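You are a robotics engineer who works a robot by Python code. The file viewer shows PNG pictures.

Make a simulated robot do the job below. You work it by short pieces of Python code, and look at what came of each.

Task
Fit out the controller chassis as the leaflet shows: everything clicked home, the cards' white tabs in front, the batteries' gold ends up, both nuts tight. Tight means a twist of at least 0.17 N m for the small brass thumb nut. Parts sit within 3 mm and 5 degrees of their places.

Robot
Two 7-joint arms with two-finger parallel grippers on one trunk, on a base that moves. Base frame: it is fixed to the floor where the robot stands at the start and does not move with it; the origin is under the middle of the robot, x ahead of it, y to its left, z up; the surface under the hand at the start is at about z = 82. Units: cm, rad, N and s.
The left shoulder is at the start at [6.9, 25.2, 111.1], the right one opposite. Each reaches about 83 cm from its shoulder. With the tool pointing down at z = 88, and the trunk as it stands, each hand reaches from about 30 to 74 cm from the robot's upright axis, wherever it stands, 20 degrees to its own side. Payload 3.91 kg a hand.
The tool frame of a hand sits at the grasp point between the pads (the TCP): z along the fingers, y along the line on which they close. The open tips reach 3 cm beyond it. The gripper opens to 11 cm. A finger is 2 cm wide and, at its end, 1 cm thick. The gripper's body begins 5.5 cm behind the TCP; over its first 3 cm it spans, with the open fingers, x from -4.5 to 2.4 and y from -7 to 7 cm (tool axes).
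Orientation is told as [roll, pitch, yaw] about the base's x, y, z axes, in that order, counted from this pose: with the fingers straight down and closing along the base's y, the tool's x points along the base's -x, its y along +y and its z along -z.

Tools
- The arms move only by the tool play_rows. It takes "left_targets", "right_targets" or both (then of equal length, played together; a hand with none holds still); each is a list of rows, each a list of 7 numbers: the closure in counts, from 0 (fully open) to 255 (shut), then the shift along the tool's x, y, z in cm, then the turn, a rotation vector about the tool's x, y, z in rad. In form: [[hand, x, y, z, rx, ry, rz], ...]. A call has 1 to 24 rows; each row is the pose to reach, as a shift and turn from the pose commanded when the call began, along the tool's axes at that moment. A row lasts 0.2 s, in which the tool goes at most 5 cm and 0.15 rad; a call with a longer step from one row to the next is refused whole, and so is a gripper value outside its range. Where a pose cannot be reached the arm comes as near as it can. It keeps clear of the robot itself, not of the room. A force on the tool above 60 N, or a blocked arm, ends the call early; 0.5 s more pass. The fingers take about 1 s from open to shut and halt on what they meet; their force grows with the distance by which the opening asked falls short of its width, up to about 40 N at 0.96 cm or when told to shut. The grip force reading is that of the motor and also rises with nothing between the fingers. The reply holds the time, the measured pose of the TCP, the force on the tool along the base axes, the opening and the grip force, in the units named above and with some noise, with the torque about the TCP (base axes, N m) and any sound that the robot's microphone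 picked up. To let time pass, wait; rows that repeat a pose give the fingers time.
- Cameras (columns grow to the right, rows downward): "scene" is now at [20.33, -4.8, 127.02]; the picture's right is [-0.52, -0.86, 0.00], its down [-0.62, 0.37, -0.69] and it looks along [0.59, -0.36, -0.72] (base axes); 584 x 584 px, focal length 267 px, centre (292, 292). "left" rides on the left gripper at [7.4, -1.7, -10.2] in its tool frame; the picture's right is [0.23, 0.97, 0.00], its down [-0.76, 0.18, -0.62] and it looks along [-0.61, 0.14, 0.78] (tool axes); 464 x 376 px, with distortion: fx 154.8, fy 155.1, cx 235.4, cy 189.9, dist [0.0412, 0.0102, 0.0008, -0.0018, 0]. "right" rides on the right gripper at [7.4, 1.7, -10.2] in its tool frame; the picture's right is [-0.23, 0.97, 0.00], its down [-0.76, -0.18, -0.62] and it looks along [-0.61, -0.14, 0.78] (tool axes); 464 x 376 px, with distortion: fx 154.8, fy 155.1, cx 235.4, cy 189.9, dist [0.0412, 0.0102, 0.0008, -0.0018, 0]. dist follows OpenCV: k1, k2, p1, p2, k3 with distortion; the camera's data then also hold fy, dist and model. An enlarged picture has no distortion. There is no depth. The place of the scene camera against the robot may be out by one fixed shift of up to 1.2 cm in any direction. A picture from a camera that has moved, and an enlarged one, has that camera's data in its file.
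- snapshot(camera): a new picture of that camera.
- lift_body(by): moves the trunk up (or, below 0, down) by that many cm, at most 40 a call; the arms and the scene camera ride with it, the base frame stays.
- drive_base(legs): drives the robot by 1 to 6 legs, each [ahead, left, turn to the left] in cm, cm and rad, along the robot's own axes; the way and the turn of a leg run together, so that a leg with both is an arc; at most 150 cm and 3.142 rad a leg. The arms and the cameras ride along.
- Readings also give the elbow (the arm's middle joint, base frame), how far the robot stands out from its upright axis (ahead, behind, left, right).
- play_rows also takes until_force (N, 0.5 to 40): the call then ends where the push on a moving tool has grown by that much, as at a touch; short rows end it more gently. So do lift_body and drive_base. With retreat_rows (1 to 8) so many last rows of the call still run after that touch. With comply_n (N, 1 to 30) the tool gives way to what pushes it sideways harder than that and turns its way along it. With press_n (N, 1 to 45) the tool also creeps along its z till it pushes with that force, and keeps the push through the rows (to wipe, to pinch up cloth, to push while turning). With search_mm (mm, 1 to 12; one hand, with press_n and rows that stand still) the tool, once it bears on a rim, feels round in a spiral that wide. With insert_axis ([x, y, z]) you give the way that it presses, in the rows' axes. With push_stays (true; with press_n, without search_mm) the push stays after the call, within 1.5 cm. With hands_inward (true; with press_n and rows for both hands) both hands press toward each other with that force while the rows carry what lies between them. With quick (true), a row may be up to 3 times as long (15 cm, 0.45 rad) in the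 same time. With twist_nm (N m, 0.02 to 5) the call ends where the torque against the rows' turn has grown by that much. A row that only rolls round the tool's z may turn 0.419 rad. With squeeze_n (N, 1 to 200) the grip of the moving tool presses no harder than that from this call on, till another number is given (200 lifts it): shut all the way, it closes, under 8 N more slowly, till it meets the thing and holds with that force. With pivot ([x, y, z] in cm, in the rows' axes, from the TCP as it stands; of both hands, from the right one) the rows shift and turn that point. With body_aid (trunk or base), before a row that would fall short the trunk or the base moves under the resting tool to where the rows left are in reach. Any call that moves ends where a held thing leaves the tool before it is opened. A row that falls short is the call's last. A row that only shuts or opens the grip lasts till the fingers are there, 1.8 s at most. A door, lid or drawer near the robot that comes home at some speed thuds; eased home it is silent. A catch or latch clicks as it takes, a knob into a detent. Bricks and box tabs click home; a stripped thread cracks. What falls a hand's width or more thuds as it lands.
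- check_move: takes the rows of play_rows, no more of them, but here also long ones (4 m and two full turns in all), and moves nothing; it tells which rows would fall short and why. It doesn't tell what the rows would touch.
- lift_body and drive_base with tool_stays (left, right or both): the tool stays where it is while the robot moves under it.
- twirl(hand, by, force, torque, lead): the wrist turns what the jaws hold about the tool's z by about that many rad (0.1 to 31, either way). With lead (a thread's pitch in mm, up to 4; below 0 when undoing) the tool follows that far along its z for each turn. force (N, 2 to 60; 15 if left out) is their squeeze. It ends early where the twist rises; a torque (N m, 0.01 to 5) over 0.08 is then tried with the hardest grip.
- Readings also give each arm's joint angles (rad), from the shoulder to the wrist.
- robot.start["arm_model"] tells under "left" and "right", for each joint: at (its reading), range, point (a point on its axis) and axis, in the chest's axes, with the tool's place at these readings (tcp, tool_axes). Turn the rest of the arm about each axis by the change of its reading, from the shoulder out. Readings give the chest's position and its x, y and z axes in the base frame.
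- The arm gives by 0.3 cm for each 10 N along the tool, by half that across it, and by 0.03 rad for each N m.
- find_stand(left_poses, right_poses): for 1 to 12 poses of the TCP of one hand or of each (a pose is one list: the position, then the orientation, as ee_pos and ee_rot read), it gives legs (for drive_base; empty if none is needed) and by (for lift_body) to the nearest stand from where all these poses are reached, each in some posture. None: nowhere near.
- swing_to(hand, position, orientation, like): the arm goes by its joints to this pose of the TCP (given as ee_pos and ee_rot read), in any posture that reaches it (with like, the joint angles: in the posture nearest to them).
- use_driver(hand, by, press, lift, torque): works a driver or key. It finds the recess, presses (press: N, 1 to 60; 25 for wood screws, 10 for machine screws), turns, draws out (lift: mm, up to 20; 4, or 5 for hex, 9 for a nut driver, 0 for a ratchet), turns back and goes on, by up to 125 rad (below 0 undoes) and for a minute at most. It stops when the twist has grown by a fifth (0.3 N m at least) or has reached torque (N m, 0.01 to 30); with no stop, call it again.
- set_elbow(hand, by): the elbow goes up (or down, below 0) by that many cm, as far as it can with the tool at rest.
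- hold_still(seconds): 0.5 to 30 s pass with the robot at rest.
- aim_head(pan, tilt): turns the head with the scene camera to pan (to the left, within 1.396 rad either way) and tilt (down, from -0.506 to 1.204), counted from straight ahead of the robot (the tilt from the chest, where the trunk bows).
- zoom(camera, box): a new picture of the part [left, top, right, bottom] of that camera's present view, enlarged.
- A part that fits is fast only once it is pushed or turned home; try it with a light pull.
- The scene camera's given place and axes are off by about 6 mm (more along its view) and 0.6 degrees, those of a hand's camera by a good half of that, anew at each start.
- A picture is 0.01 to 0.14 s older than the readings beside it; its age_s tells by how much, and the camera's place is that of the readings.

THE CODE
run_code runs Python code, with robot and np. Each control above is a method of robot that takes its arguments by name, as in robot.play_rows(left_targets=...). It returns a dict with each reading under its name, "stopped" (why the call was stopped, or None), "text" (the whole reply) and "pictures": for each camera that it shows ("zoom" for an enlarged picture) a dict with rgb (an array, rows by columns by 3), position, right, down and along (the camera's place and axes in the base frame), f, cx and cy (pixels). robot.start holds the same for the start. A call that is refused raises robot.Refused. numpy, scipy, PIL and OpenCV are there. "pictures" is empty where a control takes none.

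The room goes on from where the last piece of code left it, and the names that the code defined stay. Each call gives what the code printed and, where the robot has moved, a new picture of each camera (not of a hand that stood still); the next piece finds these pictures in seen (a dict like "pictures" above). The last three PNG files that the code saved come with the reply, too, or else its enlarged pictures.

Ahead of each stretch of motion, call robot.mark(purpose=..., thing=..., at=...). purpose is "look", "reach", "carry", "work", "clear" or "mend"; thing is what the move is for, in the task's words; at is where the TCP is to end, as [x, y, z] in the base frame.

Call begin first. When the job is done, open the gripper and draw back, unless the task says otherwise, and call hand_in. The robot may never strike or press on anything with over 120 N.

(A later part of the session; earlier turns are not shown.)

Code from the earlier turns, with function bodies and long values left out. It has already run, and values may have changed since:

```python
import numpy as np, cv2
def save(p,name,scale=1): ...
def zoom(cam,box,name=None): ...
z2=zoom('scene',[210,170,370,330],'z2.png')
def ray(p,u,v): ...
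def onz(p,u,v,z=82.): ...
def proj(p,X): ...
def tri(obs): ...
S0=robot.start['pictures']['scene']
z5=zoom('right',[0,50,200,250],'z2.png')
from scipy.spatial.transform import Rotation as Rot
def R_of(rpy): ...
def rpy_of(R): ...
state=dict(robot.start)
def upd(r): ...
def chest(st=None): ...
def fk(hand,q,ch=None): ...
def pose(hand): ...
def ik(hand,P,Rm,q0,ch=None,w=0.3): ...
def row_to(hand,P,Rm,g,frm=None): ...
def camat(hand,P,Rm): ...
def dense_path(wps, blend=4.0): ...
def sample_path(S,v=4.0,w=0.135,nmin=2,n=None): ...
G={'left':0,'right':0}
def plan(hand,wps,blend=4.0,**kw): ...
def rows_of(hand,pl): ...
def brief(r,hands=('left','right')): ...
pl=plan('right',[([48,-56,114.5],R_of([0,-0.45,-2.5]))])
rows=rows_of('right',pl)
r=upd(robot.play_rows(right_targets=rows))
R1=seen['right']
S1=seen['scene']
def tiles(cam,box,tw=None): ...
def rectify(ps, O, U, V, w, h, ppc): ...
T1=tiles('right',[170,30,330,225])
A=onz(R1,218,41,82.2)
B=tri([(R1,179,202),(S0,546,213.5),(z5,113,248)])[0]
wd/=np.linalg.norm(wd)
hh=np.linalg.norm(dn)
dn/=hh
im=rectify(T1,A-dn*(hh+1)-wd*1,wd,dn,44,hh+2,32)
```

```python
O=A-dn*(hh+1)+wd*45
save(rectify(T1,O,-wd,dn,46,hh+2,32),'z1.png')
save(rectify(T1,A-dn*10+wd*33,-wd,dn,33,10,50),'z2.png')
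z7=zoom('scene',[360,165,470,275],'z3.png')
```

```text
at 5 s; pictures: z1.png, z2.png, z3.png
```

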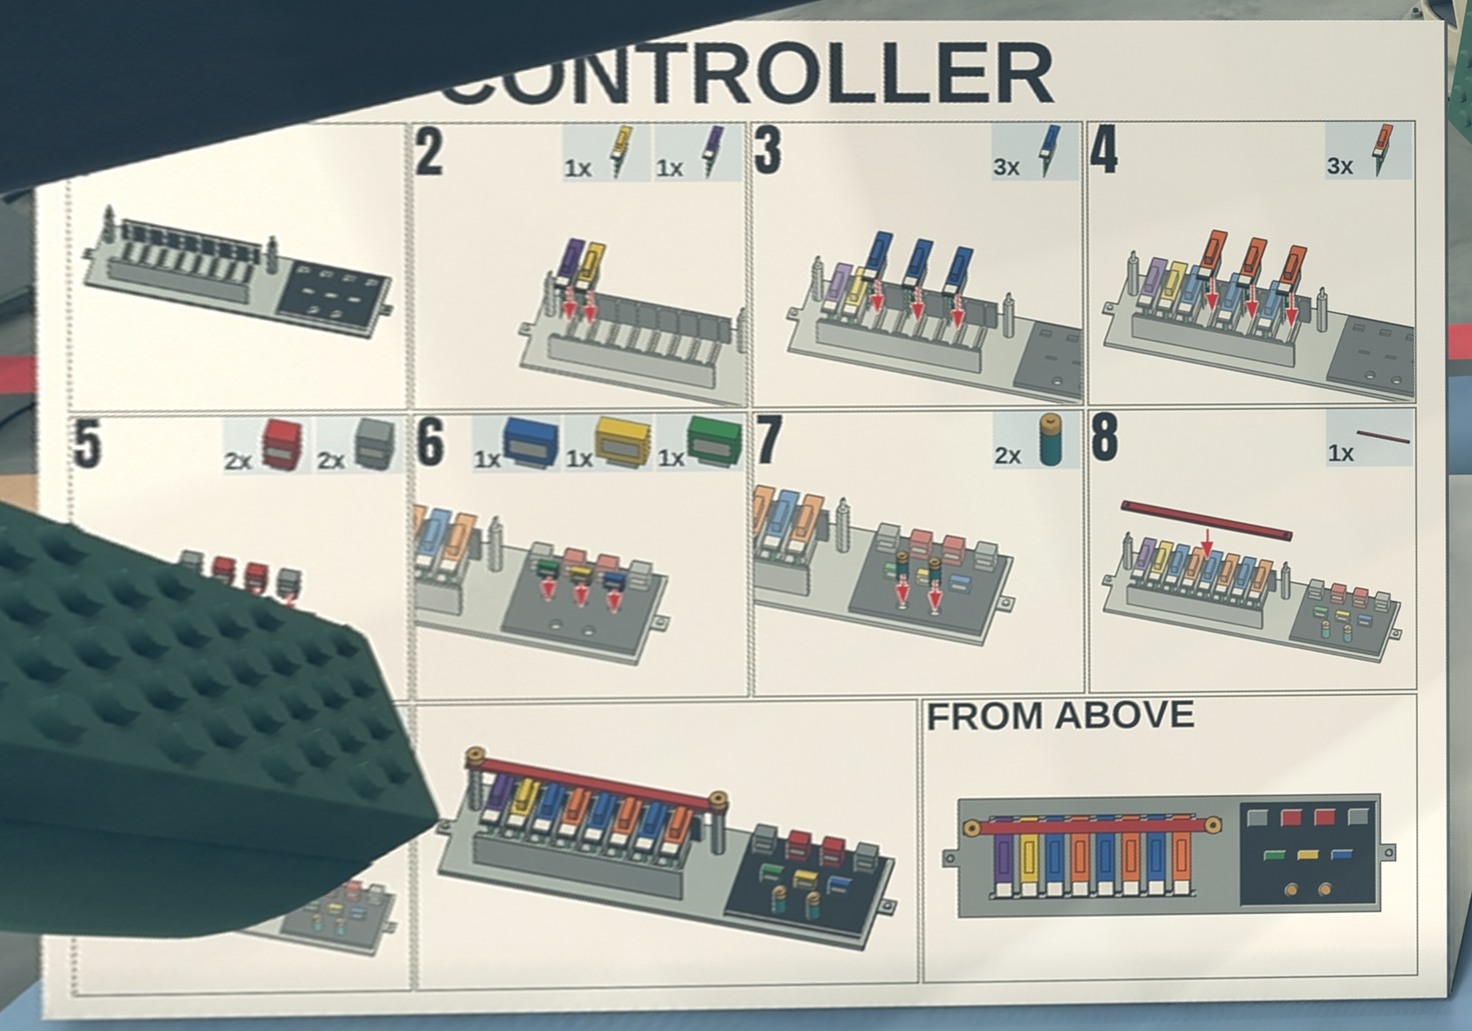

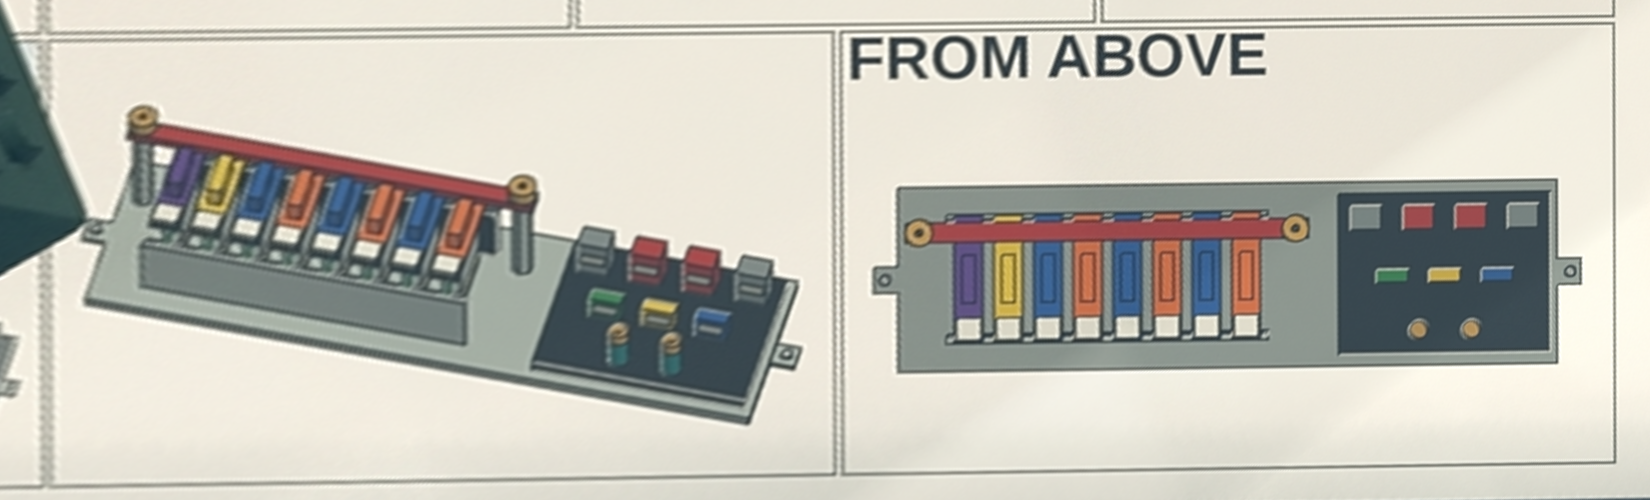

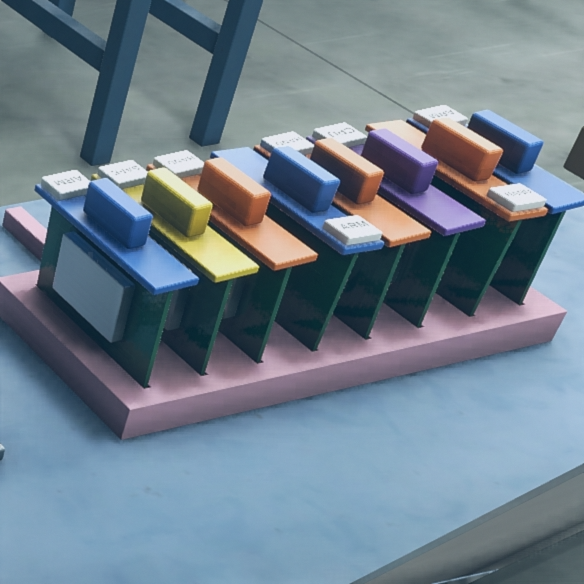

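```python
zc=zoom('right',[0,40,240,234],'z1.png')
zd=zoom('right',[0,150,240,344],'z2.png')
ze=zoom('right',[264,0,464,162],'z3.png')
def onplane(p,u,v,n,d):
    o,r_=ray(p,u,v); n=np.array(n,float); return o+r_*(d-o@n)/(r_@n)
for uv in [(55,155),(30,80),(25,140),(50,200),(10,200),(0,180),(40,260)]:
    print(uv,onplane(R1,*uv,[0,1,0],-18),onplane(R1,*uv,[0,1,0],-10),onplane(R1,*uv,[0,1,0],0))
print(proj(R1,[[0,-11.5,0],[10,-11.5,45],[-10,-11.5,80],[5,0,112],[6.9,-25.2,111.1],[0,0,82]]))
```

```text
(55, 155) [ -7.99 -18.    78.66] [-24.07 -10.    68.49] [-44.16   0.    55.78]
(30, 80) [ 11.21 -18.    68.69] [ -0.19 -10.    56.1 ] [-14.43   0.    40.35]
(25, 140) [  3.83 -18.    82.85] [ -9.36 -10.    73.7 ] [-25.86  -0.    62.26]
(50, 200) [-15.8  -18.    92.08] [-33.78 -10.    85.18] [-56.26  -0.    76.56]
(10, 200) [ -1.98 -18.    97.81] [-16.59 -10.    92.31] [-34.85   0.    85.44]
(0, 180) [  3.3  -18.    94.91] [-10.03 -10.    88.71] [-26.69   0.    80.95]
(40, 260) [-25.79 -18.   109.86] [-46.21 -10.   107.3 ] [-71.74   0.   104.09]
[[  83.24    7.85]
 [  28.75   25.16]
 [  24.61  157.38]
 [-673.84  325.74]
 [  -0.29  248.35]
 [-115.11  122.38]]
at 5 s; pictures: z1.png, z2.png, z3.png
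```

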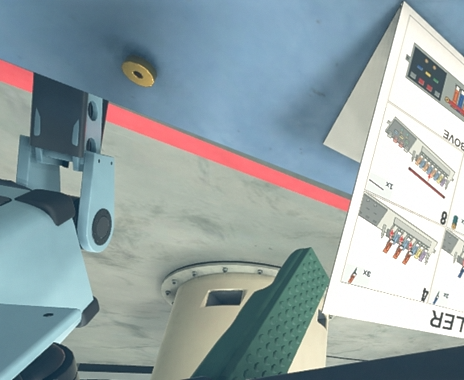

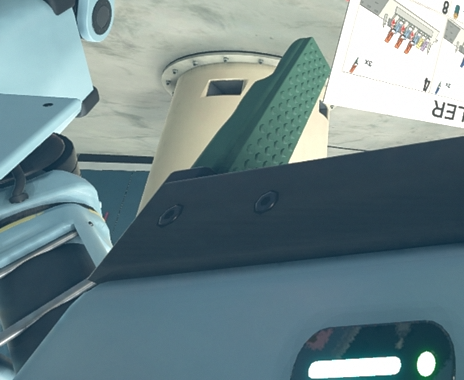

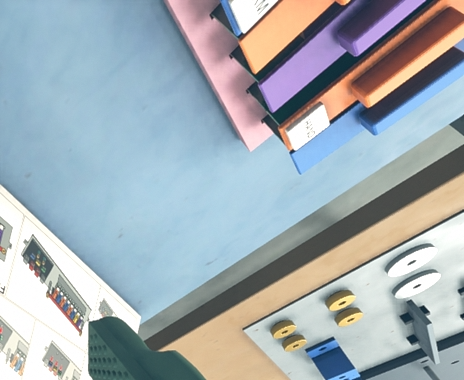

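```python
robot.mark(purpose='look',thing='way to the front of the bench',at=list(state['right_ee_pos']))
r=upd(robot.aim_head(pan=1.2,tilt=0.1));brief(r,())
print(r['pictures'].keys())
S2=robot.snapshot(camera='scene')['pictures']['scene'];save(S2,'z1.png',2)
```

```text
t 6.8 stopped None
dict_keys([])
at 7 s; pictures: scene, z1.png
```

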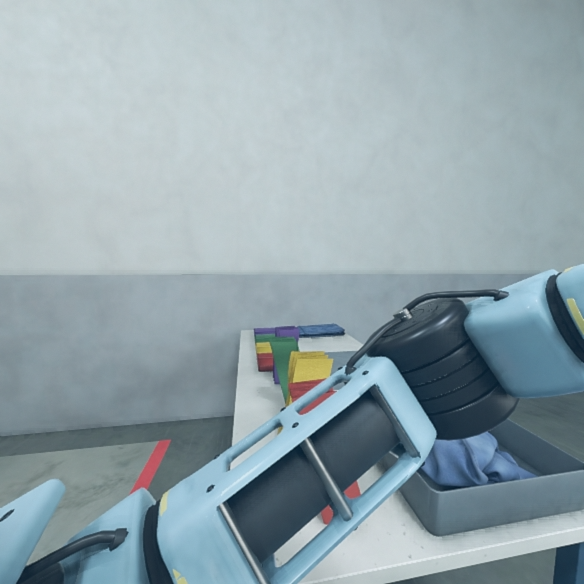

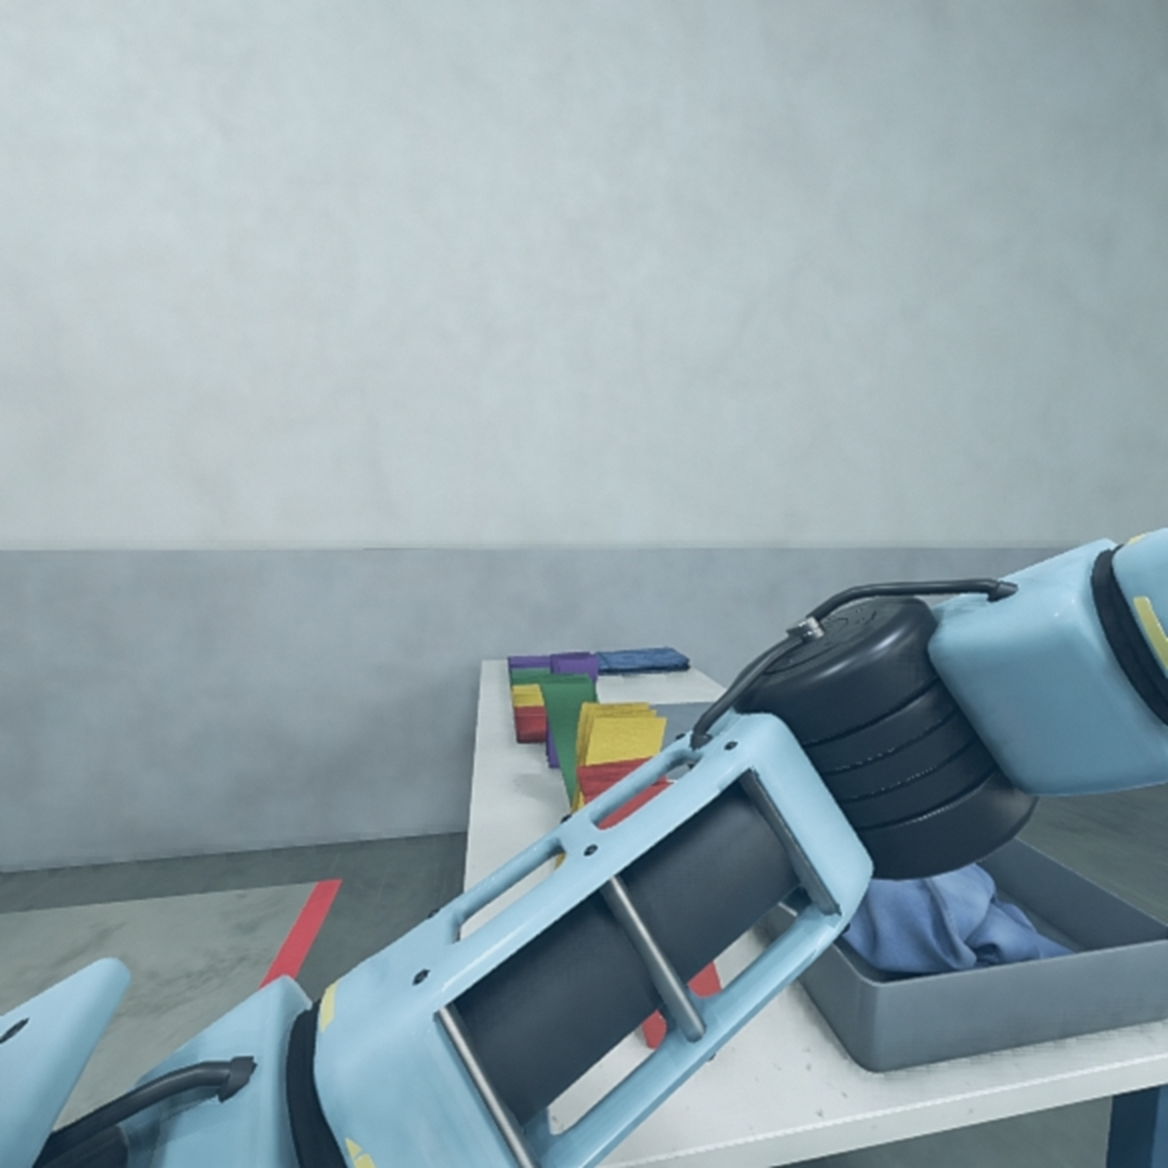

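```python
print({a:b for a,b in S2.items() if a!='rgb'})
def tf(P,th=-0.21):
    P=np.array(P,float);return np.array([P[0]*np.cos(th)+P[1]*np.sin(th),-P[0]*np.sin(th)+P[1]*np.cos(th),P[2]])
for n,uv,z in [('wall1',(0,435),0),('wall2',(232,416),0),('tabfar',(240,330),85),('tabfar2',(345,335),85),('tabnear',(232,445),85),('tabnear2',(305,583),85),('tabnear3',(583,533),85),('red',(165,441),0)]:
    print(n,onz(S2,*uv,z),tf(onz(S2,*uv,z)))
for n,uv,z in [('wall',(0,165),0),('wall',(240,130),0),('leg1',(88,245),0),('leg2',(238,218),0),('leg3',(265,213),0),('leg4',(378,196),0),('leg5',(398,190),0),('leg',(490,176),0),('woodc',(468,190),85),('wood2',(540,216),85),('wood3',(583,168),85)]:
    print(n,onz(S1,*uv,z),tf(onz(S1,*uv,z)))
print(tf(onz(R1,317,140)),tf(onz(R1,464,55)))
save(zoom('right',[364,90,464,252]),'z1.png')
save(S1,'z2.png',2)
```

```text
{'position': array([ 16.36,  10.24, 134.45]), 'right': array([ 0.93, -0.36,  0.  ]), 'down': array([-0.04, -0.09, -0.99]), 'along': array([ 0.36,  0.93, -0.1 ]), 'f': 267.3, 'cx': 292.0, 'cy': 292.0, 'age_s': 0.086}
wall1 [-128.22  280.85    0.  ] [-183.94  247.95    0.  ]
wall2 [ 48.11 241.6    0.  ] [ -3.31 246.33   0.  ]
tabfar [ 51.64 212.22  85.  ] [  6.26 218.32  85.  ]
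tabfar2 [118.73 170.47  85.  ] [ 80.59 191.47  85.  ]
tabnear [25.87 80.86 85.  ] [ 8.44 84.48 85.  ]
tabnear2 [31.61 44.07 85.  ] [21.73 49.69 85.  ]
tabnear3 [82.92 32.66 85.  ] [74.29 49.23 85.  ]
red [ -5.13 225.47   0.  ] [-52.02 219.45   0.  ]
wall [490.34 124.31   0.  ] [453.65 223.79   0.  ]
wall [ 469.85 -181.03    0.  ] [497.27 -79.1    0.  ]
leg1 [252.56  43.65   0.  ] [237.92  95.34   0.  ]
leg2 [228.51 -74.14   0.  ] [238.94 -24.88   0.  ]
leg3 [223.71 -98.84  -0.  ] [239.4  -50.03  -0.  ]
leg4 [ 194.39 -211.17   -0.  ] [ 234.14 -166.01   -0.  ]
leg5 [ 193.4 -238.3    0. ] [ 238.83 -192.75    0.  ]
leg [ 164.3  -353.18    0.  ] [ 234.31 -311.17    0.  ]
woodc [  65.11 -102.61   85.  ] [ 85.07 -86.78  85.  ]
wood2 [  43.39 -105.59   85.  ] [ 64.45 -94.22  85.  ]
wood3 [  53.45 -158.38   85.  ] [  85.29 -143.76   85.  ]
[ 53.15 -90.93  82.  ] [ 82.91 -94.16  82.  ]
at 7 s; pictures: z1.png, z2.png
```

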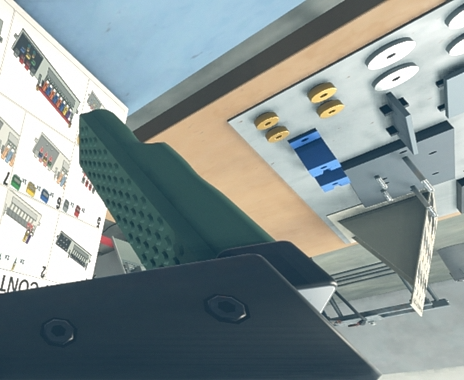

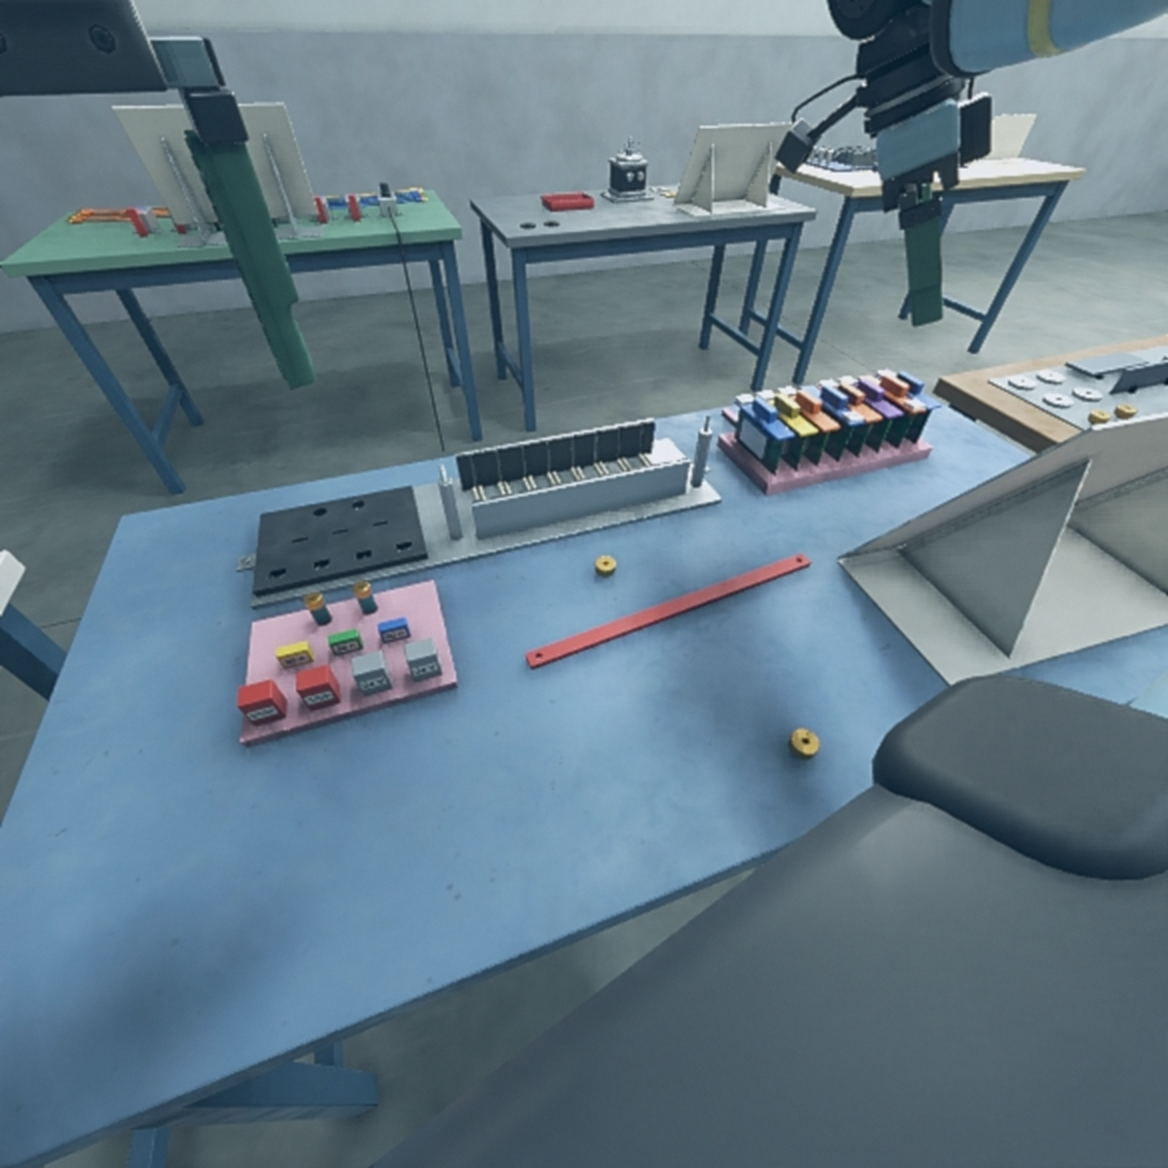

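```python
r=upd(robot.aim_head(pan=-1.39,tilt=0.15));brief(r,())
S3=robot.snapshot(camera='scene')['pictures']['scene'];save(S3,'z1.png',2)
print({a:b for a,b in S3.items() if a!='rgb'})
```

```text
t 9.5 stopped None
{'position': array([ 14.39, -10.86, 133.9 ]), 'right': array([-0.98, -0.18,  0.  ]), 'down': array([-0.03,  0.15, -0.99]), 'along': array([ 0.18, -0.97, -0.15]), 'f': 267.3, 'cx': 292.0, 'cy': 292.0, 'age_s': 0.11}
at 9 s; pictures: scene, z1.png
```

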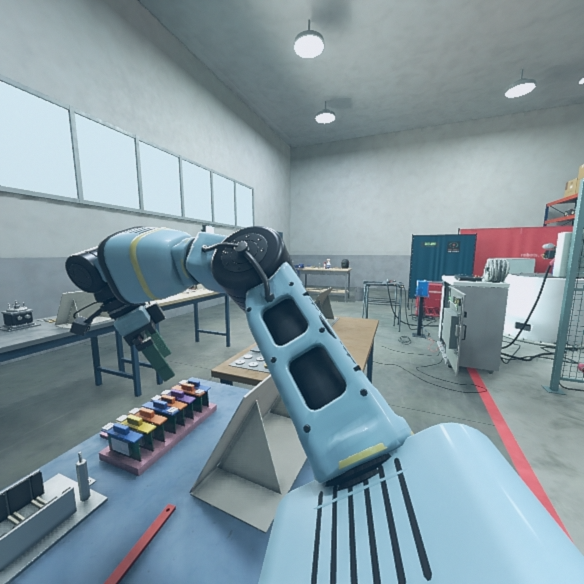

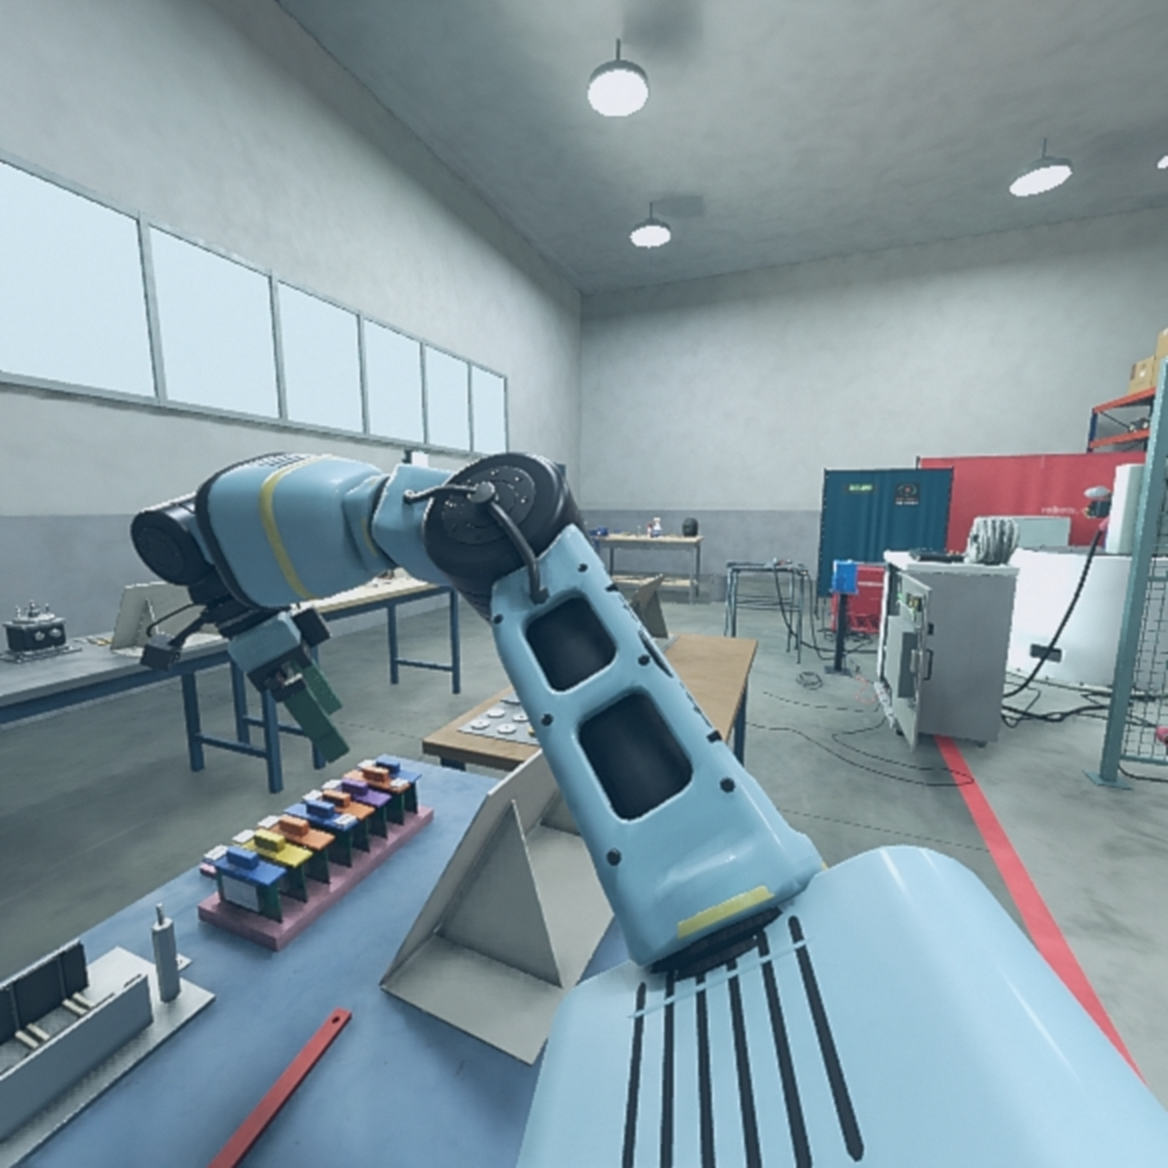

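```python
print(tri([(S3,211.5,371),(S1,468,190)]))
zw=tri([(S3,211.5,371),(S1,468,190)])[0][2]
for n,uv,z in [('wood far corner',(378.5,319.5),zw),('wood',(335,318),zw),('wood edge',(361,360),zw),('woodc',(211.5,371),zw),('cab door',(457,374),0),('cab wheel',(490,373),0),('cab back',(438,352),0),('post',(553,390),0),('blue post',(418,337),0),('frame leg',(399,331),0),('frame leg',(366,319),0),('cable',(486,390),0),('cable',(378,364),0),('far bench leg',(138,396),0),('far bench leg',(98,385),0),('far bench leg2',(228,346),0)]:
    print(n,tf(onz(S3,*uv,z)))
za=zoom('scene',[320,250,520,450],'z1.png')
zb=zoom('scene',[140,260,340,460],'z2.png')
zc=zoom('scene',[400,300,584,484],'z3.png')
```

```text
(array([  78.78, -132.05,   72.53]), [0.24920322518946614, 0.24920322518947854])
wood far corner [  33.82 -257.5    72.53]
wood [  71.86 -247.85   72.53]
wood edge [  35.23 -157.15   72.53]
woodc [ 105.   -112.99   72.53]
cab door [ -46.21 -334.88    0.  ]
cab wheel [ -80.69 -351.75    0.  ]
cab back [ -34.54 -400.9     0.  ]
post [-126.7  -330.67    0.  ]
blue post [ -12.8  -461.15    0.  ]
frame leg [  15.52 -484.48    0.  ]
frame leg [  78.02 -547.41    0.  ]
cable [ -66.11 -305.7     0.  ]
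cable [  36.88 -329.4     0.  ]
far bench leg [ 238.67 -168.22    0.  ]
far bench leg [ 295.17 -167.54    0.  ]
far bench leg2 [ 241.14 -312.34    0.  ]
at 9 s; pictures: z1.png, z2.png, z3.png
```

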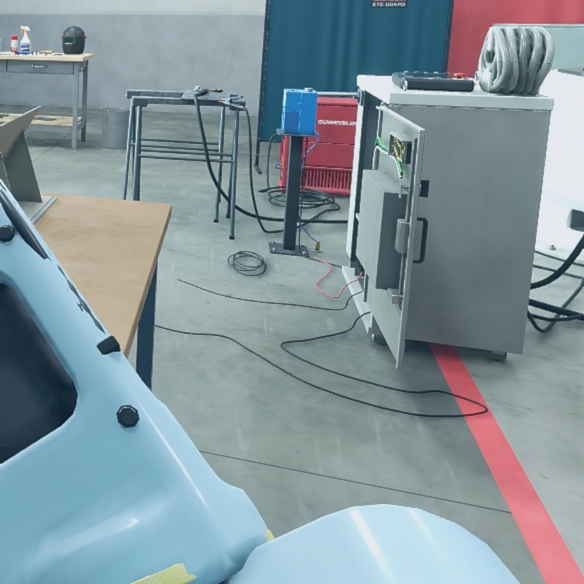

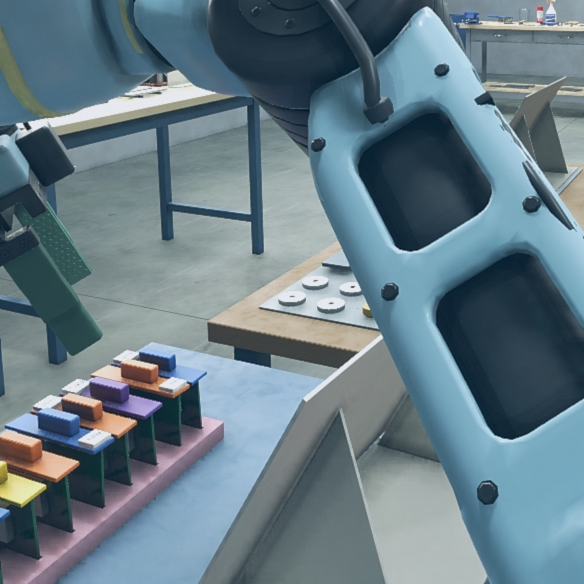

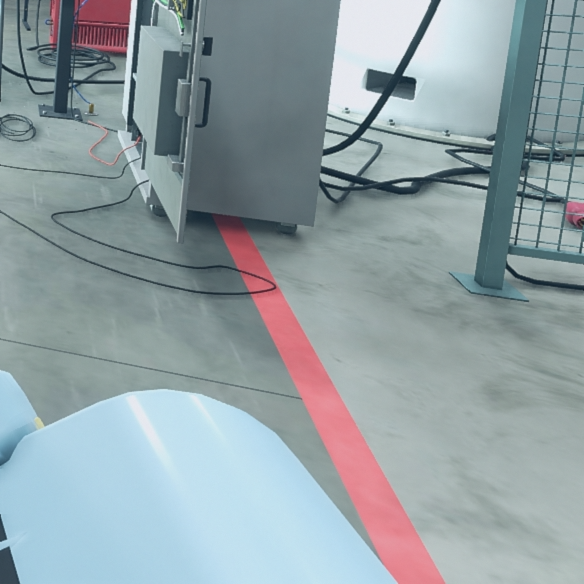

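```python
print(r['text'])
z8=zoom('scene',[90,365,230,505],'z1.png')
z9=zoom('scene',[0,440,140,580],'z2.png')
print(tf(tri([(S3,139.5,475),(z7,123,438)])[0]),tf(tri([(S3,216.5,410),(z7,553,341)])[0]))
print('stand corner',[tf(x) if i==0 else x for i,x in enumerate(tri([(R1,179,202),(S0,546,213.5),(z5,113,248),(S3,244,397)]))])
print('stand bottom',[tf(x) if i==0 else x for i,x in enumerate(tri([(R1,218,41),(S0,419.5,280),(S3,190.5,493.5)]))])
print('stud R',[tf(x) if i==0 else x for i,x in enumerate(tri([(z2,526,139),(S3,79.7,452.5)]))])
```

```text
time_s: 9.5
left_ee_pos: [43.29, -0.52, 120.93]
left_ee_rot: [0.0, -0.001, 0.001]
left_contact_force: [-1.4, 0.1, -0.9]
left_moment: [-0.03, 0.01, 0.03]
left_gripper_width: 11.0
left_grip_force: 0.1
left_joint angles: [2.505, 0.113, -1.22, 1.388, 1.957, -2.011, 1.44]
left_elbow: [36.71, 26.4, 125.93]
right_ee_pos: [48.26, -55.98, 114.49]
right_ee_rot: [0.001, -0.452, -2.493]
right_contact_force: [0.7, -0.3, -0.1]
right_moment: [0.01, 0.04, 0.02]
right_gripper_width: 11.01
right_grip_force: 0.1
right_joint angles: [-0.098, 2.477, 0.244, 1.077, 2.136, -1.822, 2.339]
right_elbow: [24.45, -45.26, 131.31]
trunk travel left (down, up): [-37.5, 13.9]
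robot x, y, heading: [0.03, -0.28, 0.0]
stands out: [60.9, 30.0, 33.4, 62.4]
chest position: [5.07, 0.06, 112.08]
chest axes: [[0.8748, 0.0, -0.4846], [0.0, 1.0, 0.0], [0.4846, 0.0, 0.8748]]
head pan, tilt: [-1.389, 0.15]
[ 74.26 -48.12  78.13] [ 72.55 -76.37  79.64]
stand corner [array([ 40.95, -46.06, 108.32]), [0.6880827283174249, 1.0760010742246664, 1.0570767589443062, 0.6256974264578051]]
stand bottom [array([ 56.08, -46.69,  81.42]), [0.6716400031495822, 0.5233361728468259, 0.37372721165172373]]
stud R [array([ 79.  , -38.51,  90.36]), [0.24444418864783815, 0.24444418864784942]]
at 9 s; pictures: z1.png, z2.png
```

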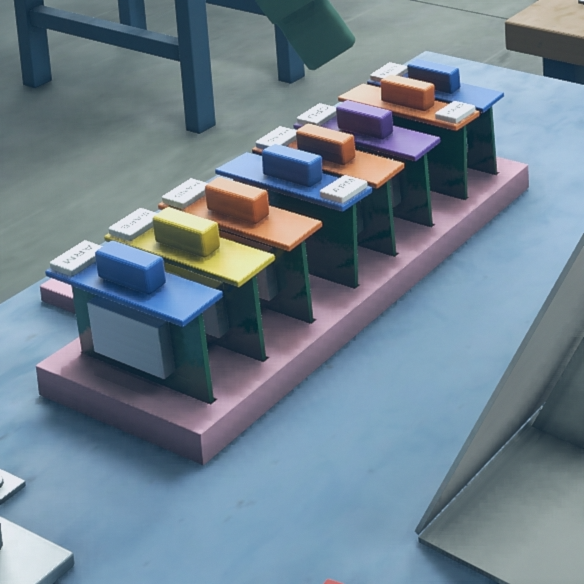

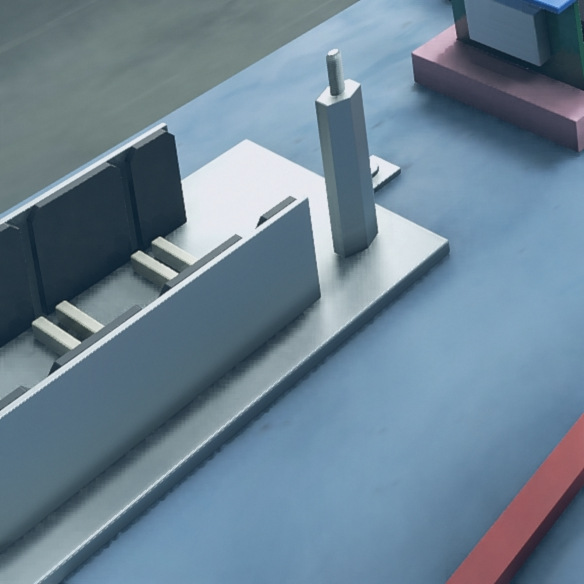

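```python
TH=-0.21
def fromT(P,th=TH): return tf(P,-th)
for n_,p,uv,z in [('rackNL',z8,(203,463),82),('rackNL',z7,(123,438),82),('rackFL',z8,(38,394),82),('rackNR',z8,(528,188),82),('rackNR',z7,(553,341),82),('chNR',z9,(449,252),82),('chNR',z2,(549,297),82)]:
    print(n_,tf(onz(p,*uv,z)))
for z in (91,92,93):
    print(z,tf(onz(z8,130,252,z)),tf(onz(z7,117,196,z)),tf(onz(z8,433,68,z)),tf(onz(z7,507,123,z)))
c0,C0=chest()
def chest_at(a,l,hd=TH,dz=0,dx=0):
    Rz=Rot.from_euler('z',hd).as_matrix()
    return fromT([a,l,0])+Rz@(np.array([5.04+dx,0.3,112.1+dz])),Rz@C0
SA=fromT([56.1,-46.6,82]);SB=fromT([40.9,-46.1,108.3]);SW=np.array([-0.27,-0.963,0])
gu,gv=np.meshgrid(np.linspace(0,44,45),np.linspace(0,1,31))
SP=(SA+gv[...,None]*(SB-SA)+gu[...,None]*SW).reshape(-1,3)
def segd(A_,B_,X):
    d=B_-A_;t=np.clip((X-A_)@d/(d@d),0,1);return np.linalg.norm(X-A_-t[:,None]*d,axis=1).min()
for (a,l,dz,dx) in [(19,-14,0,0),(19,-14,6,-2)]:
  ch=chest_at(a,l,dz=dz,dx=dx)
  print('stand',a,l,dz)
  for Pt in ([76,-47,91],[76,-70,91],[76,-70,100],[77,-10,91],[77,-10,100]):
    for q0 in ([0.3,2.4,0.3,1.2,2.2,-1.8,0],[0.9,1.8,0.3,1.2,2.0,-1.6,0]):
        q,e=ik('right',fromT(Pt),R_of([0,0,TH]),np.array(q0),ch);pts=fk('right',q,ch)[2]
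        print(Pt,'e%.2f'%e,q,'elb',tf(pts[3]),'clr up %.1f fore %.1f'%(segd(pts[1],pts[3],SP),segd(pts[3],pts[5],SP)))
```

```text
rackNL [ 70.59 -45.15  82.  ]
rackNL [ 69.61 -44.19  82.  ]
rackFL [ 84.38 -44.91  82.  ]
rackNR [ 70.54 -73.61  82.  ]
rackNR [ 69.48 -72.25  82.  ]
chNR [ 71.02 -38.26  82.  ]
chNR [ 70.17 -37.37  82.  ]
91 [ 78.99 -47.75  91.  ] [ 77.97 -46.59  91.  ] [ 78.67 -72.69  91.  ] [ 78.09 -71.86  91.  ]
92 [ 77.53 -46.82  92.  ] [ 76.39 -45.31  92.  ] [ 77.21 -71.18  92.  ] [ 76.5  -69.87  92.  ]
93 [ 76.07 -45.88  93.  ] [ 74.8  -44.03  93.  ] [ 75.76 -69.66  93.  ] [ 74.91 -67.89  93.  ]
stand 19 -14 0
[76, -47, 91] e0.01 [-0.45  2.57  0.47  1.5   2.24 -0.99  0.43] elb [ 50.78 -55.88 125.41] clr up 10.0 fore 20.1
[76, -47, 91] e0.01 [-0.47  2.54  0.51  1.5   2.2  -1.01  0.45] elb [ 50.67 -56.47 124.88] clr up 9.8 fore 19.6
[76, -70, 91] e0.01 [-0.57  2.31  0.42  1.    2.32 -1.18 -0.18] elb [ 47.7  -62.58 119.84] clr up 8.1 fore 13.9
[76, -70, 91] e0.01 [ 1.6   0.9  -0.62  1.    1.   -1.85 -0.12] elb [ 46.55 -63.81 103.09] clr up 0.3 fore 3.3
[76, -70, 100] e0.01 [-0.41  2.34  0.41  0.96  2.32 -1.36 -0.19] elb [ 46.53 -62.01 123.48] clr up 10.0 fore 16.6
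[76, -70, 100] e0.01 [-0.43  2.32  0.47  0.96  2.26 -1.38 -0.17] elb [ 46.34 -62.43 122.99] clr up 9.9 fore 16.1
[77, -10, 91] e15.81 [-1.1   2.57  1.57  1.79  1.51 -1.29  1.22] elb [ 55.32 -54.5  110.04] clr up 2.3 fore 13.8
[77, -10, 91] e15.81 [-1.1   2.57  1.57  1.79  1.51 -1.29  1.22] elb [ 55.32 -54.5  110.04] clr up 2.3 fore 13.8
[77, -10, 100] e15.99 [-0.92  2.57  1.57  1.78  1.68 -1.34  1.21] elb [ 55.03 -54.5  115.41] clr up 5.0 fore 16.2
[77, -10, 100] e15.99 [-0.92  2.57  1.57  1.78  1.68 -1.34  1.21] elb [ 55.03 -54.5  115.41] clr up 5.0 fore 16.2
stand 19 -14 6
[76, -47, 91] e0.01 [-0.66  2.57  0.58  1.37  2.16 -0.96  0.43] elb [ 51.23 -55.65 126.25] clr up 13.8 fore 21.0
[76, -47, 91] e0.01 [ 1.46  0.64 -0.72  1.37  0.98 -1.86  0.43] elb [ 47.78 -57.22 102.8 ] clr up 0.3 fore 3.8
[76, -70, 91] e0.01 [-0.8   2.38  0.49  0.81  2.4  -1.13 -0.25] elb [ 48.71 -60.79 121.12] clr up 11.4 fore 15.5
[76, -70, 91] e0.02 [ 1.59  0.81 -0.66  0.81  0.96 -1.7  -0.19] elb [ 46.34 -61.71 107.76] clr up 1.8 fore 5.3
[76, -70, 100] e0.01 [-0.6   2.38  0.45  0.85  2.36 -1.28 -0.23] elb [ 47.27 -61.03 125.83] clr up 14.1 fore 19.0
[76, -70, 100] e0.02 [ 1.74  0.83 -0.67  0.85  0.95 -1.87 -0.18] elb [ 47.06 -62.23 111.56] clr up 4.8 fore 7.8
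[77, -10, 91] e16.88 [-1.15  2.57  1.5   1.75  1.45 -1.18  1.18] elb [ 53.2  -54.51 114.35] clr up 7.2 fore 14.1
[77, -10, 91] e16.88 [-1.15  2.57  1.5   1.75  1.45 -1.18  1.18] elb [ 53.2  -54.51 114.35] clr up 7.2 fore 14.1
[77, -10, 100] e16.58 [-1.04  2.57  1.57  1.75  1.56 -1.29  1.18] elb [ 53.33 -54.5  117.78] clr up 9.2 fore 16.0
[77, -10, 100] e16.58 [-1.04  2.57  1.57  1.75  1.56 -1.29  1.18] elb [ 53.33 -54.5  117.78] clr up 9.2 fore 16.0
at 9 s; pictures: none, as the robot has not moved
```

```python
qR=np.array(state['right_joint angles'])
Pt=np.array([46,-20,112.])
for q0 in ([2.2,0.4,-1.0,1.6,1.6,-1.9,0.8],[2.6,0.5,-1.2,1.6,1.8,-1.9,0.8],[2.0,0.8,-1.0,1.8,1.6,-1.9,0.8]):
    q,e=ik('right',Pt,R_of([0,0,0]),np.array(q0),w=0.6);print(q,e,fk('right',q)[2][3])
    for t in np.linspace(0,1,6):
        P,Rm,pts=fk('right',qR+(q-qR)*t);print('   ',P,pts[3],'%.1f %.1f %.1f'%(segd(pts[1],pts[3],SP),segd(pts[3],pts[5],SP),segd(pts[5],P+3*Rm[:,2],SP)))
pl=plan('left',[([46,20,112],R_of([0,0,0]))]);rowsL=rows_of('left',pl);print(robot.check_move(left_targets=rowsL)['text'])
```

```text
[ 2.26  0.7  -1.2   1.81  1.85 -2.01  1.2 ] 0.011388974198654403 [ 33.31 -44.55 117.27]
    [ 48.06 -55.87 114.47] [ 24.35 -45.09 131.39] 24.7 24.2 16.4
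    [ 35.23 -65.12 111.82] [ 12.06 -53.55 127.9 ] 25.9 20.8 6.3
    [ 32.73 -62.7  101.75] [  7.63 -57.97 117.29] 22.6 10.4 0.3
    [ 39.85 -50.91  97.14] [ 13.54 -57.73 108.11] 15.1 2.6 5.2
    [ 46.58 -34.79 102.51] [ 24.97 -52.99 107.72] 5.4 3.1 23.1
    [ 46.01 -20.   112.  ] [ 33.31 -44.55 117.27] 13.1 13.1 37.0
[ 2.39  0.73 -1.37  1.81  1.92 -1.9   1.16] 0.00980027404642952 [ 32.01 -45.21 120.  ]
    [ 48.06 -55.87 114.47] [ 24.35 -45.09 131.39] 24.7 24.2 16.4
    [ 34.97 -65.51 111.92] [ 11.63 -53.51 128.1 ] 26.3 21.1 6.3
    [ 32.8  -62.91 101.49] [  7.18 -57.94 117.47] 23.1 10.3 0.1
    [ 40.49 -50.49  97.11] [ 13.39 -57.81 108.69] 15.2 2.8 5.8
    [ 47.01 -34.03 102.92] [ 24.73 -53.29 109.35] 5.6 3.9 24.0
    [ 46.01 -20.   112.  ] [ 32.01 -45.21 120.  ] 14.5 14.5 37.0
[ 2.26  0.7  -1.2   1.81  1.85 -2.01  1.2 ] 0.0127254403721752 [ 33.31 -44.56 117.26]
    [ 48.06 -55.87 114.47] [ 24.35 -45.09 131.39] 24.7 24.2 16.4
    [ 35.23 -65.11 111.82] [ 12.06 -53.55 127.9 ] 25.9 20.8 6.3
    [ 32.73 -62.7  101.75] [  7.63 -57.97 117.3 ] 22.6 10.4 0.3
    [ 39.85 -50.91  97.14] [ 13.54 -57.73 108.12] 15.1 2.6 5.2
    [ 46.58 -34.8  102.5 ] [ 24.97 -52.99 107.72] 5.4 3.1 23.1
    [ 46.   -20.   111.99] [ 33.31 -44.56 117.26] 13.1 13.1 37.0
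every row is in reach
at 9 s; pictures: scene
```

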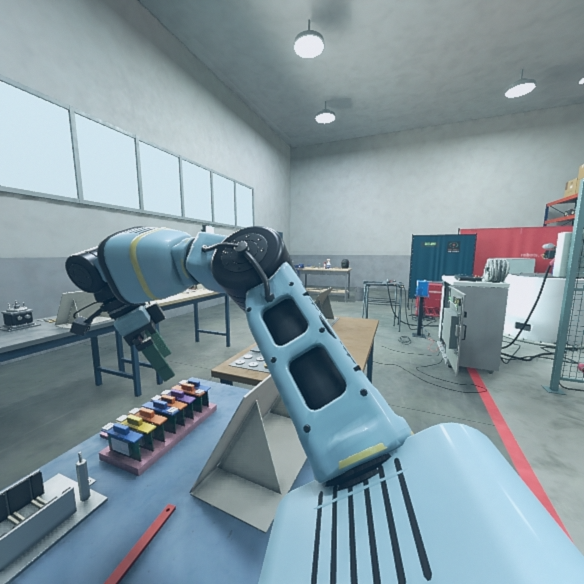

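```python
plR=plan('right',[([35,-32,114],R_of([0,0,0]))]);plL=plan('left',[([46,20,114],R_of([0,0,0]))],n=len(plR))
rowsR=rows_of('right',plR);rowsL=rows_of('left',plL)
c=robot.check_move(left_targets=rowsL,right_targets=rowsR)['text'];print(c)
if c.startswith('every row is in reach'):
    robot.mark(purpose='clear',thing='leaflet',at=[35,-32,114])
    r=upd(robot.play_rows(left_targets=rowsL,right_targets=rowsR));print(r['text'])
```

```text
every row is in reach
time_s: 14.1
left_ee_pos: [45.86, 20.01, 113.86]
left_ee_rot: [0.0, -0.001, 0.001]
left_contact_force: [-0.4, 0.6, -0.9]
left_moment: [0.01, 0.01, -0.02]
left_gripper_width: 11.0
left_grip_force: 0.0
left_joint angles: [2.525, 0.728, -1.487, 1.782, 1.993, -1.862, 1.131]
left_elbow: [31.03, 44.94, 122.83]
right_ee_pos: [34.98, -32.16, 114.01]
right_ee_rot: [0.005, -0.001, -0.006]
right_contact_force: [-0.5, 1.2, 0.6]
right_moment: [0.01, 0.04, -0.01]
right_gripper_width: 11.01
right_grip_force: 0.0
right_joint angles: [0.295, 2.086, 0.726, 2.135, 2.25, -1.656, 0.846]
right_elbow: [12.94, -53.35, 128.37]
left joints allow a turn about the tool's z of: [4.189, -1.92]
right joints allow a turn about the tool's z of: [2.443, -4.014]
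trunk travel left (down, up): [-37.5, 13.9]
robot x, y, heading: [0.03, -0.28, 0.0]
stands out: [50.7, 30.0, 51.9, 61.1]
chest position: [5.06, 0.05, 112.12]
chest axes: [[0.875, 0.0, -0.484], [0.0, 1.0, 0.0001], [0.484, -0.0001, 0.875]]
head pan, tilt: [-1.389, 0.15]
at 14 s; pictures: scene, right, left
```

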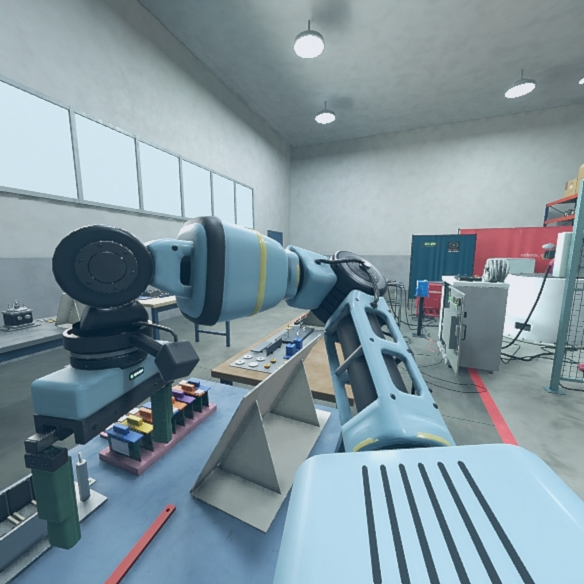

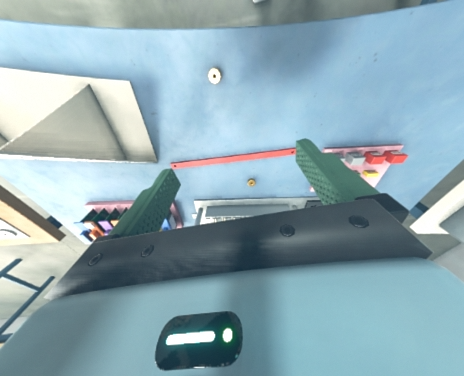

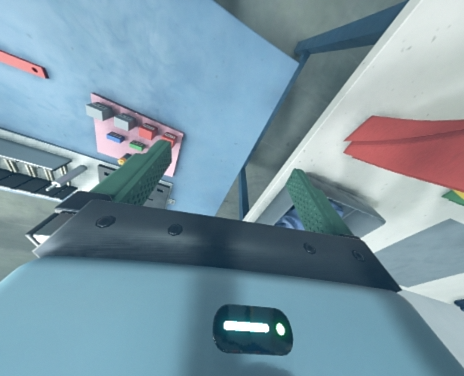

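```python
def base_T():
    x,y,h=state['robot x, y, heading'];p=tf([x,y,0]);return np.array([p[0],p[1],h-TH])
def legs_for(goals,cur=None):
    cur=np.array(base_T() if cur is None else cur,float);out=[]
    for g in goals:
        g=np.array(g,float);th=(g[2]-cur[2]+np.pi)%(2*np.pi)-np.pi
        c,s=np.cos(cur[2]),np.sin(cur[2]);d=np.array([[c,s],[-s,c]])@(g[:2]-cur[:2])
        V=np.eye(2) if abs(th)<1e-6 else np.array([[np.sin(th),-(1-np.cos(th))],[1-np.cos(th),np.sin(th)]])/th
        v=np.linalg.solve(V,d);out.append([float(v[0]),float(v[1]),float(th)]);cur=g
    return out
L2=seen['left'];R2=seen['right'];S4=seen['scene']
legs=legs_for([[-24,-16,-np.pi/2],[-20,-160,-np.pi/2]]);print(legs)
robot.mark(purpose='reach',thing='front of the bench, for the cards',at=list(fromT([0,-206,114])))
upd(robot.aim_head(pan=0.15,tilt=0.45))
r=upd(robot.drive_base(legs=legs));print(r['text']);print(base_T())
```

```text
[[-10.1106115046113, -31.366121382776424, -1.7807963267948965], [144.0, 3.999999999999991, 0.0]]
time_s: 27.4
left_ee_pos: [-44.37, -201.07, 113.88]
left_ee_rot: [0.0, 0.0, -1.793]
left_contact_force: [0.1, 0.1, -1.2]
left_moment: [0.0, -0.01, -0.04]
left_gripper_width: 11.0
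left_grip_force: 0.1
left_joint angles: [2.524, 0.728, -1.487, 1.78, 1.991, -1.862, 1.129]
left_elbow: [-16.89, -191.79, 122.87]
right_ee_pos: [-92.89, -179.02, 113.85]
right_ee_rot: [0.002, -0.002, -1.803]
right_contact_force: [0.1, -0.8, 0.3]
right_moment: [0.01, -0.05, -0.02]
right_gripper_width: 11.01
right_grip_force: 0.0
right_joint angles: [0.295, 2.087, 0.726, 2.133, 2.251, -1.655, 0.848]
right_elbow: [-108.51, -152.92, 128.42]
trunk travel left (down, up): [-37.5, 13.9]
robot x, y, heading: [-53.61, -152.08, -1.794]
stands out: [50.9, 29.9, 52.0, 61.0]
chest position: [-55.0, -157.0, 112.12]
chest axes: [[-0.1932, -0.8532, -0.4845], [0.9753, -0.2208, -0.0001], [-0.1069, -0.4726, 0.8748]]
head pan, tilt: [0.15, 0.45]
cut short: leg 1
[ -20.73 -159.91   -1.58]
at 27 s; pictures: scene, right, left
```

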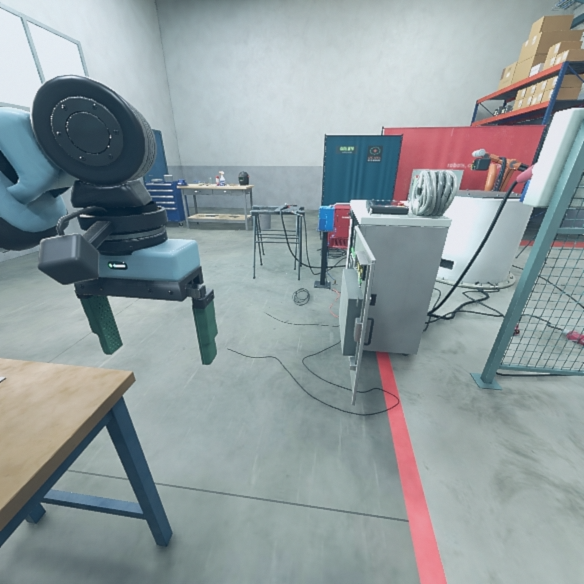

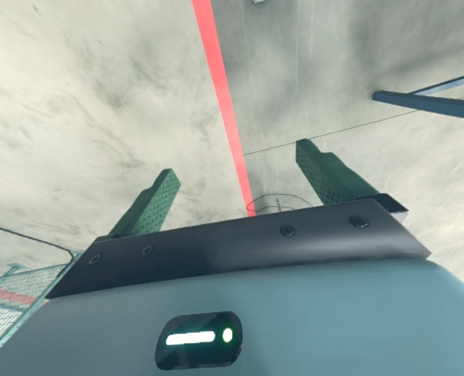

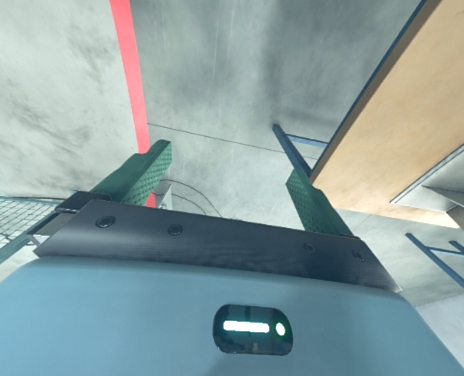

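```python
S5=seen['scene'];L3=seen['left']
X,e=tri([(S5,133,372),(L3,311,184),(S3,378.5,319.5)]);print(tf(X),e);zw=X[2]
for n_,p,uv,z in [('leg',S5,(165,544),0),('leg',L3,(276,126),0),('edge',S5,(0,358),zw),('edge',L3,(464,228),zw),('door',S5,(353,403),0),('cab',S5,(416,354),0),('cab',S5,(340,352),0),('cable',S5,(398,402),0),('cable',S5,(365,414),0),('cable',S5,(310,395),0),('cable',S5,(270,357),0),('cable',S5,(228,349),0),('post',S5,(474,385),0),('far leg',L3,(408,236),0)]:
    print(n_,tf(onz(p,*uv,z)))
print('cab top',tf(tri([(S5,350,200),(S3,442,276)])[0]))
print('door top',tf(tri([(S5,374,257),(S3,465,296)])[0]))
```

```text
[  30.73 -228.23   79.71] [3.368833929816559, 3.0229087783399837, 1.0322182215638185]
leg [  35.04 -225.76    0.  ]
leg [  35.54 -227.35   -0.  ]
edge [  72.58 -232.25   79.71]
edge [  99.22 -232.22   79.71]
door [ -40.29 -303.14    0.  ]
cab [ -90.75 -356.53    0.  ]
cab [ -33.65 -351.06    0.  ]
cable [ -67.39 -307.64    0.  ]
cable [ -46.63 -296.08    0.  ]
cable [ -14.08 -305.77    0.  ]
cable [  18.32 -337.97    0.  ]
cable [  52.76 -342.85    0.  ]
post [-119.56 -328.75    0.  ]
far leg [ 245.51 -320.04    0.  ]
cab top [ -37.96 -453.81   98.7 ]
door top [ -40.78 -304.38   91.78]
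at 27 s; pictures: none, as the robot has not moved
```

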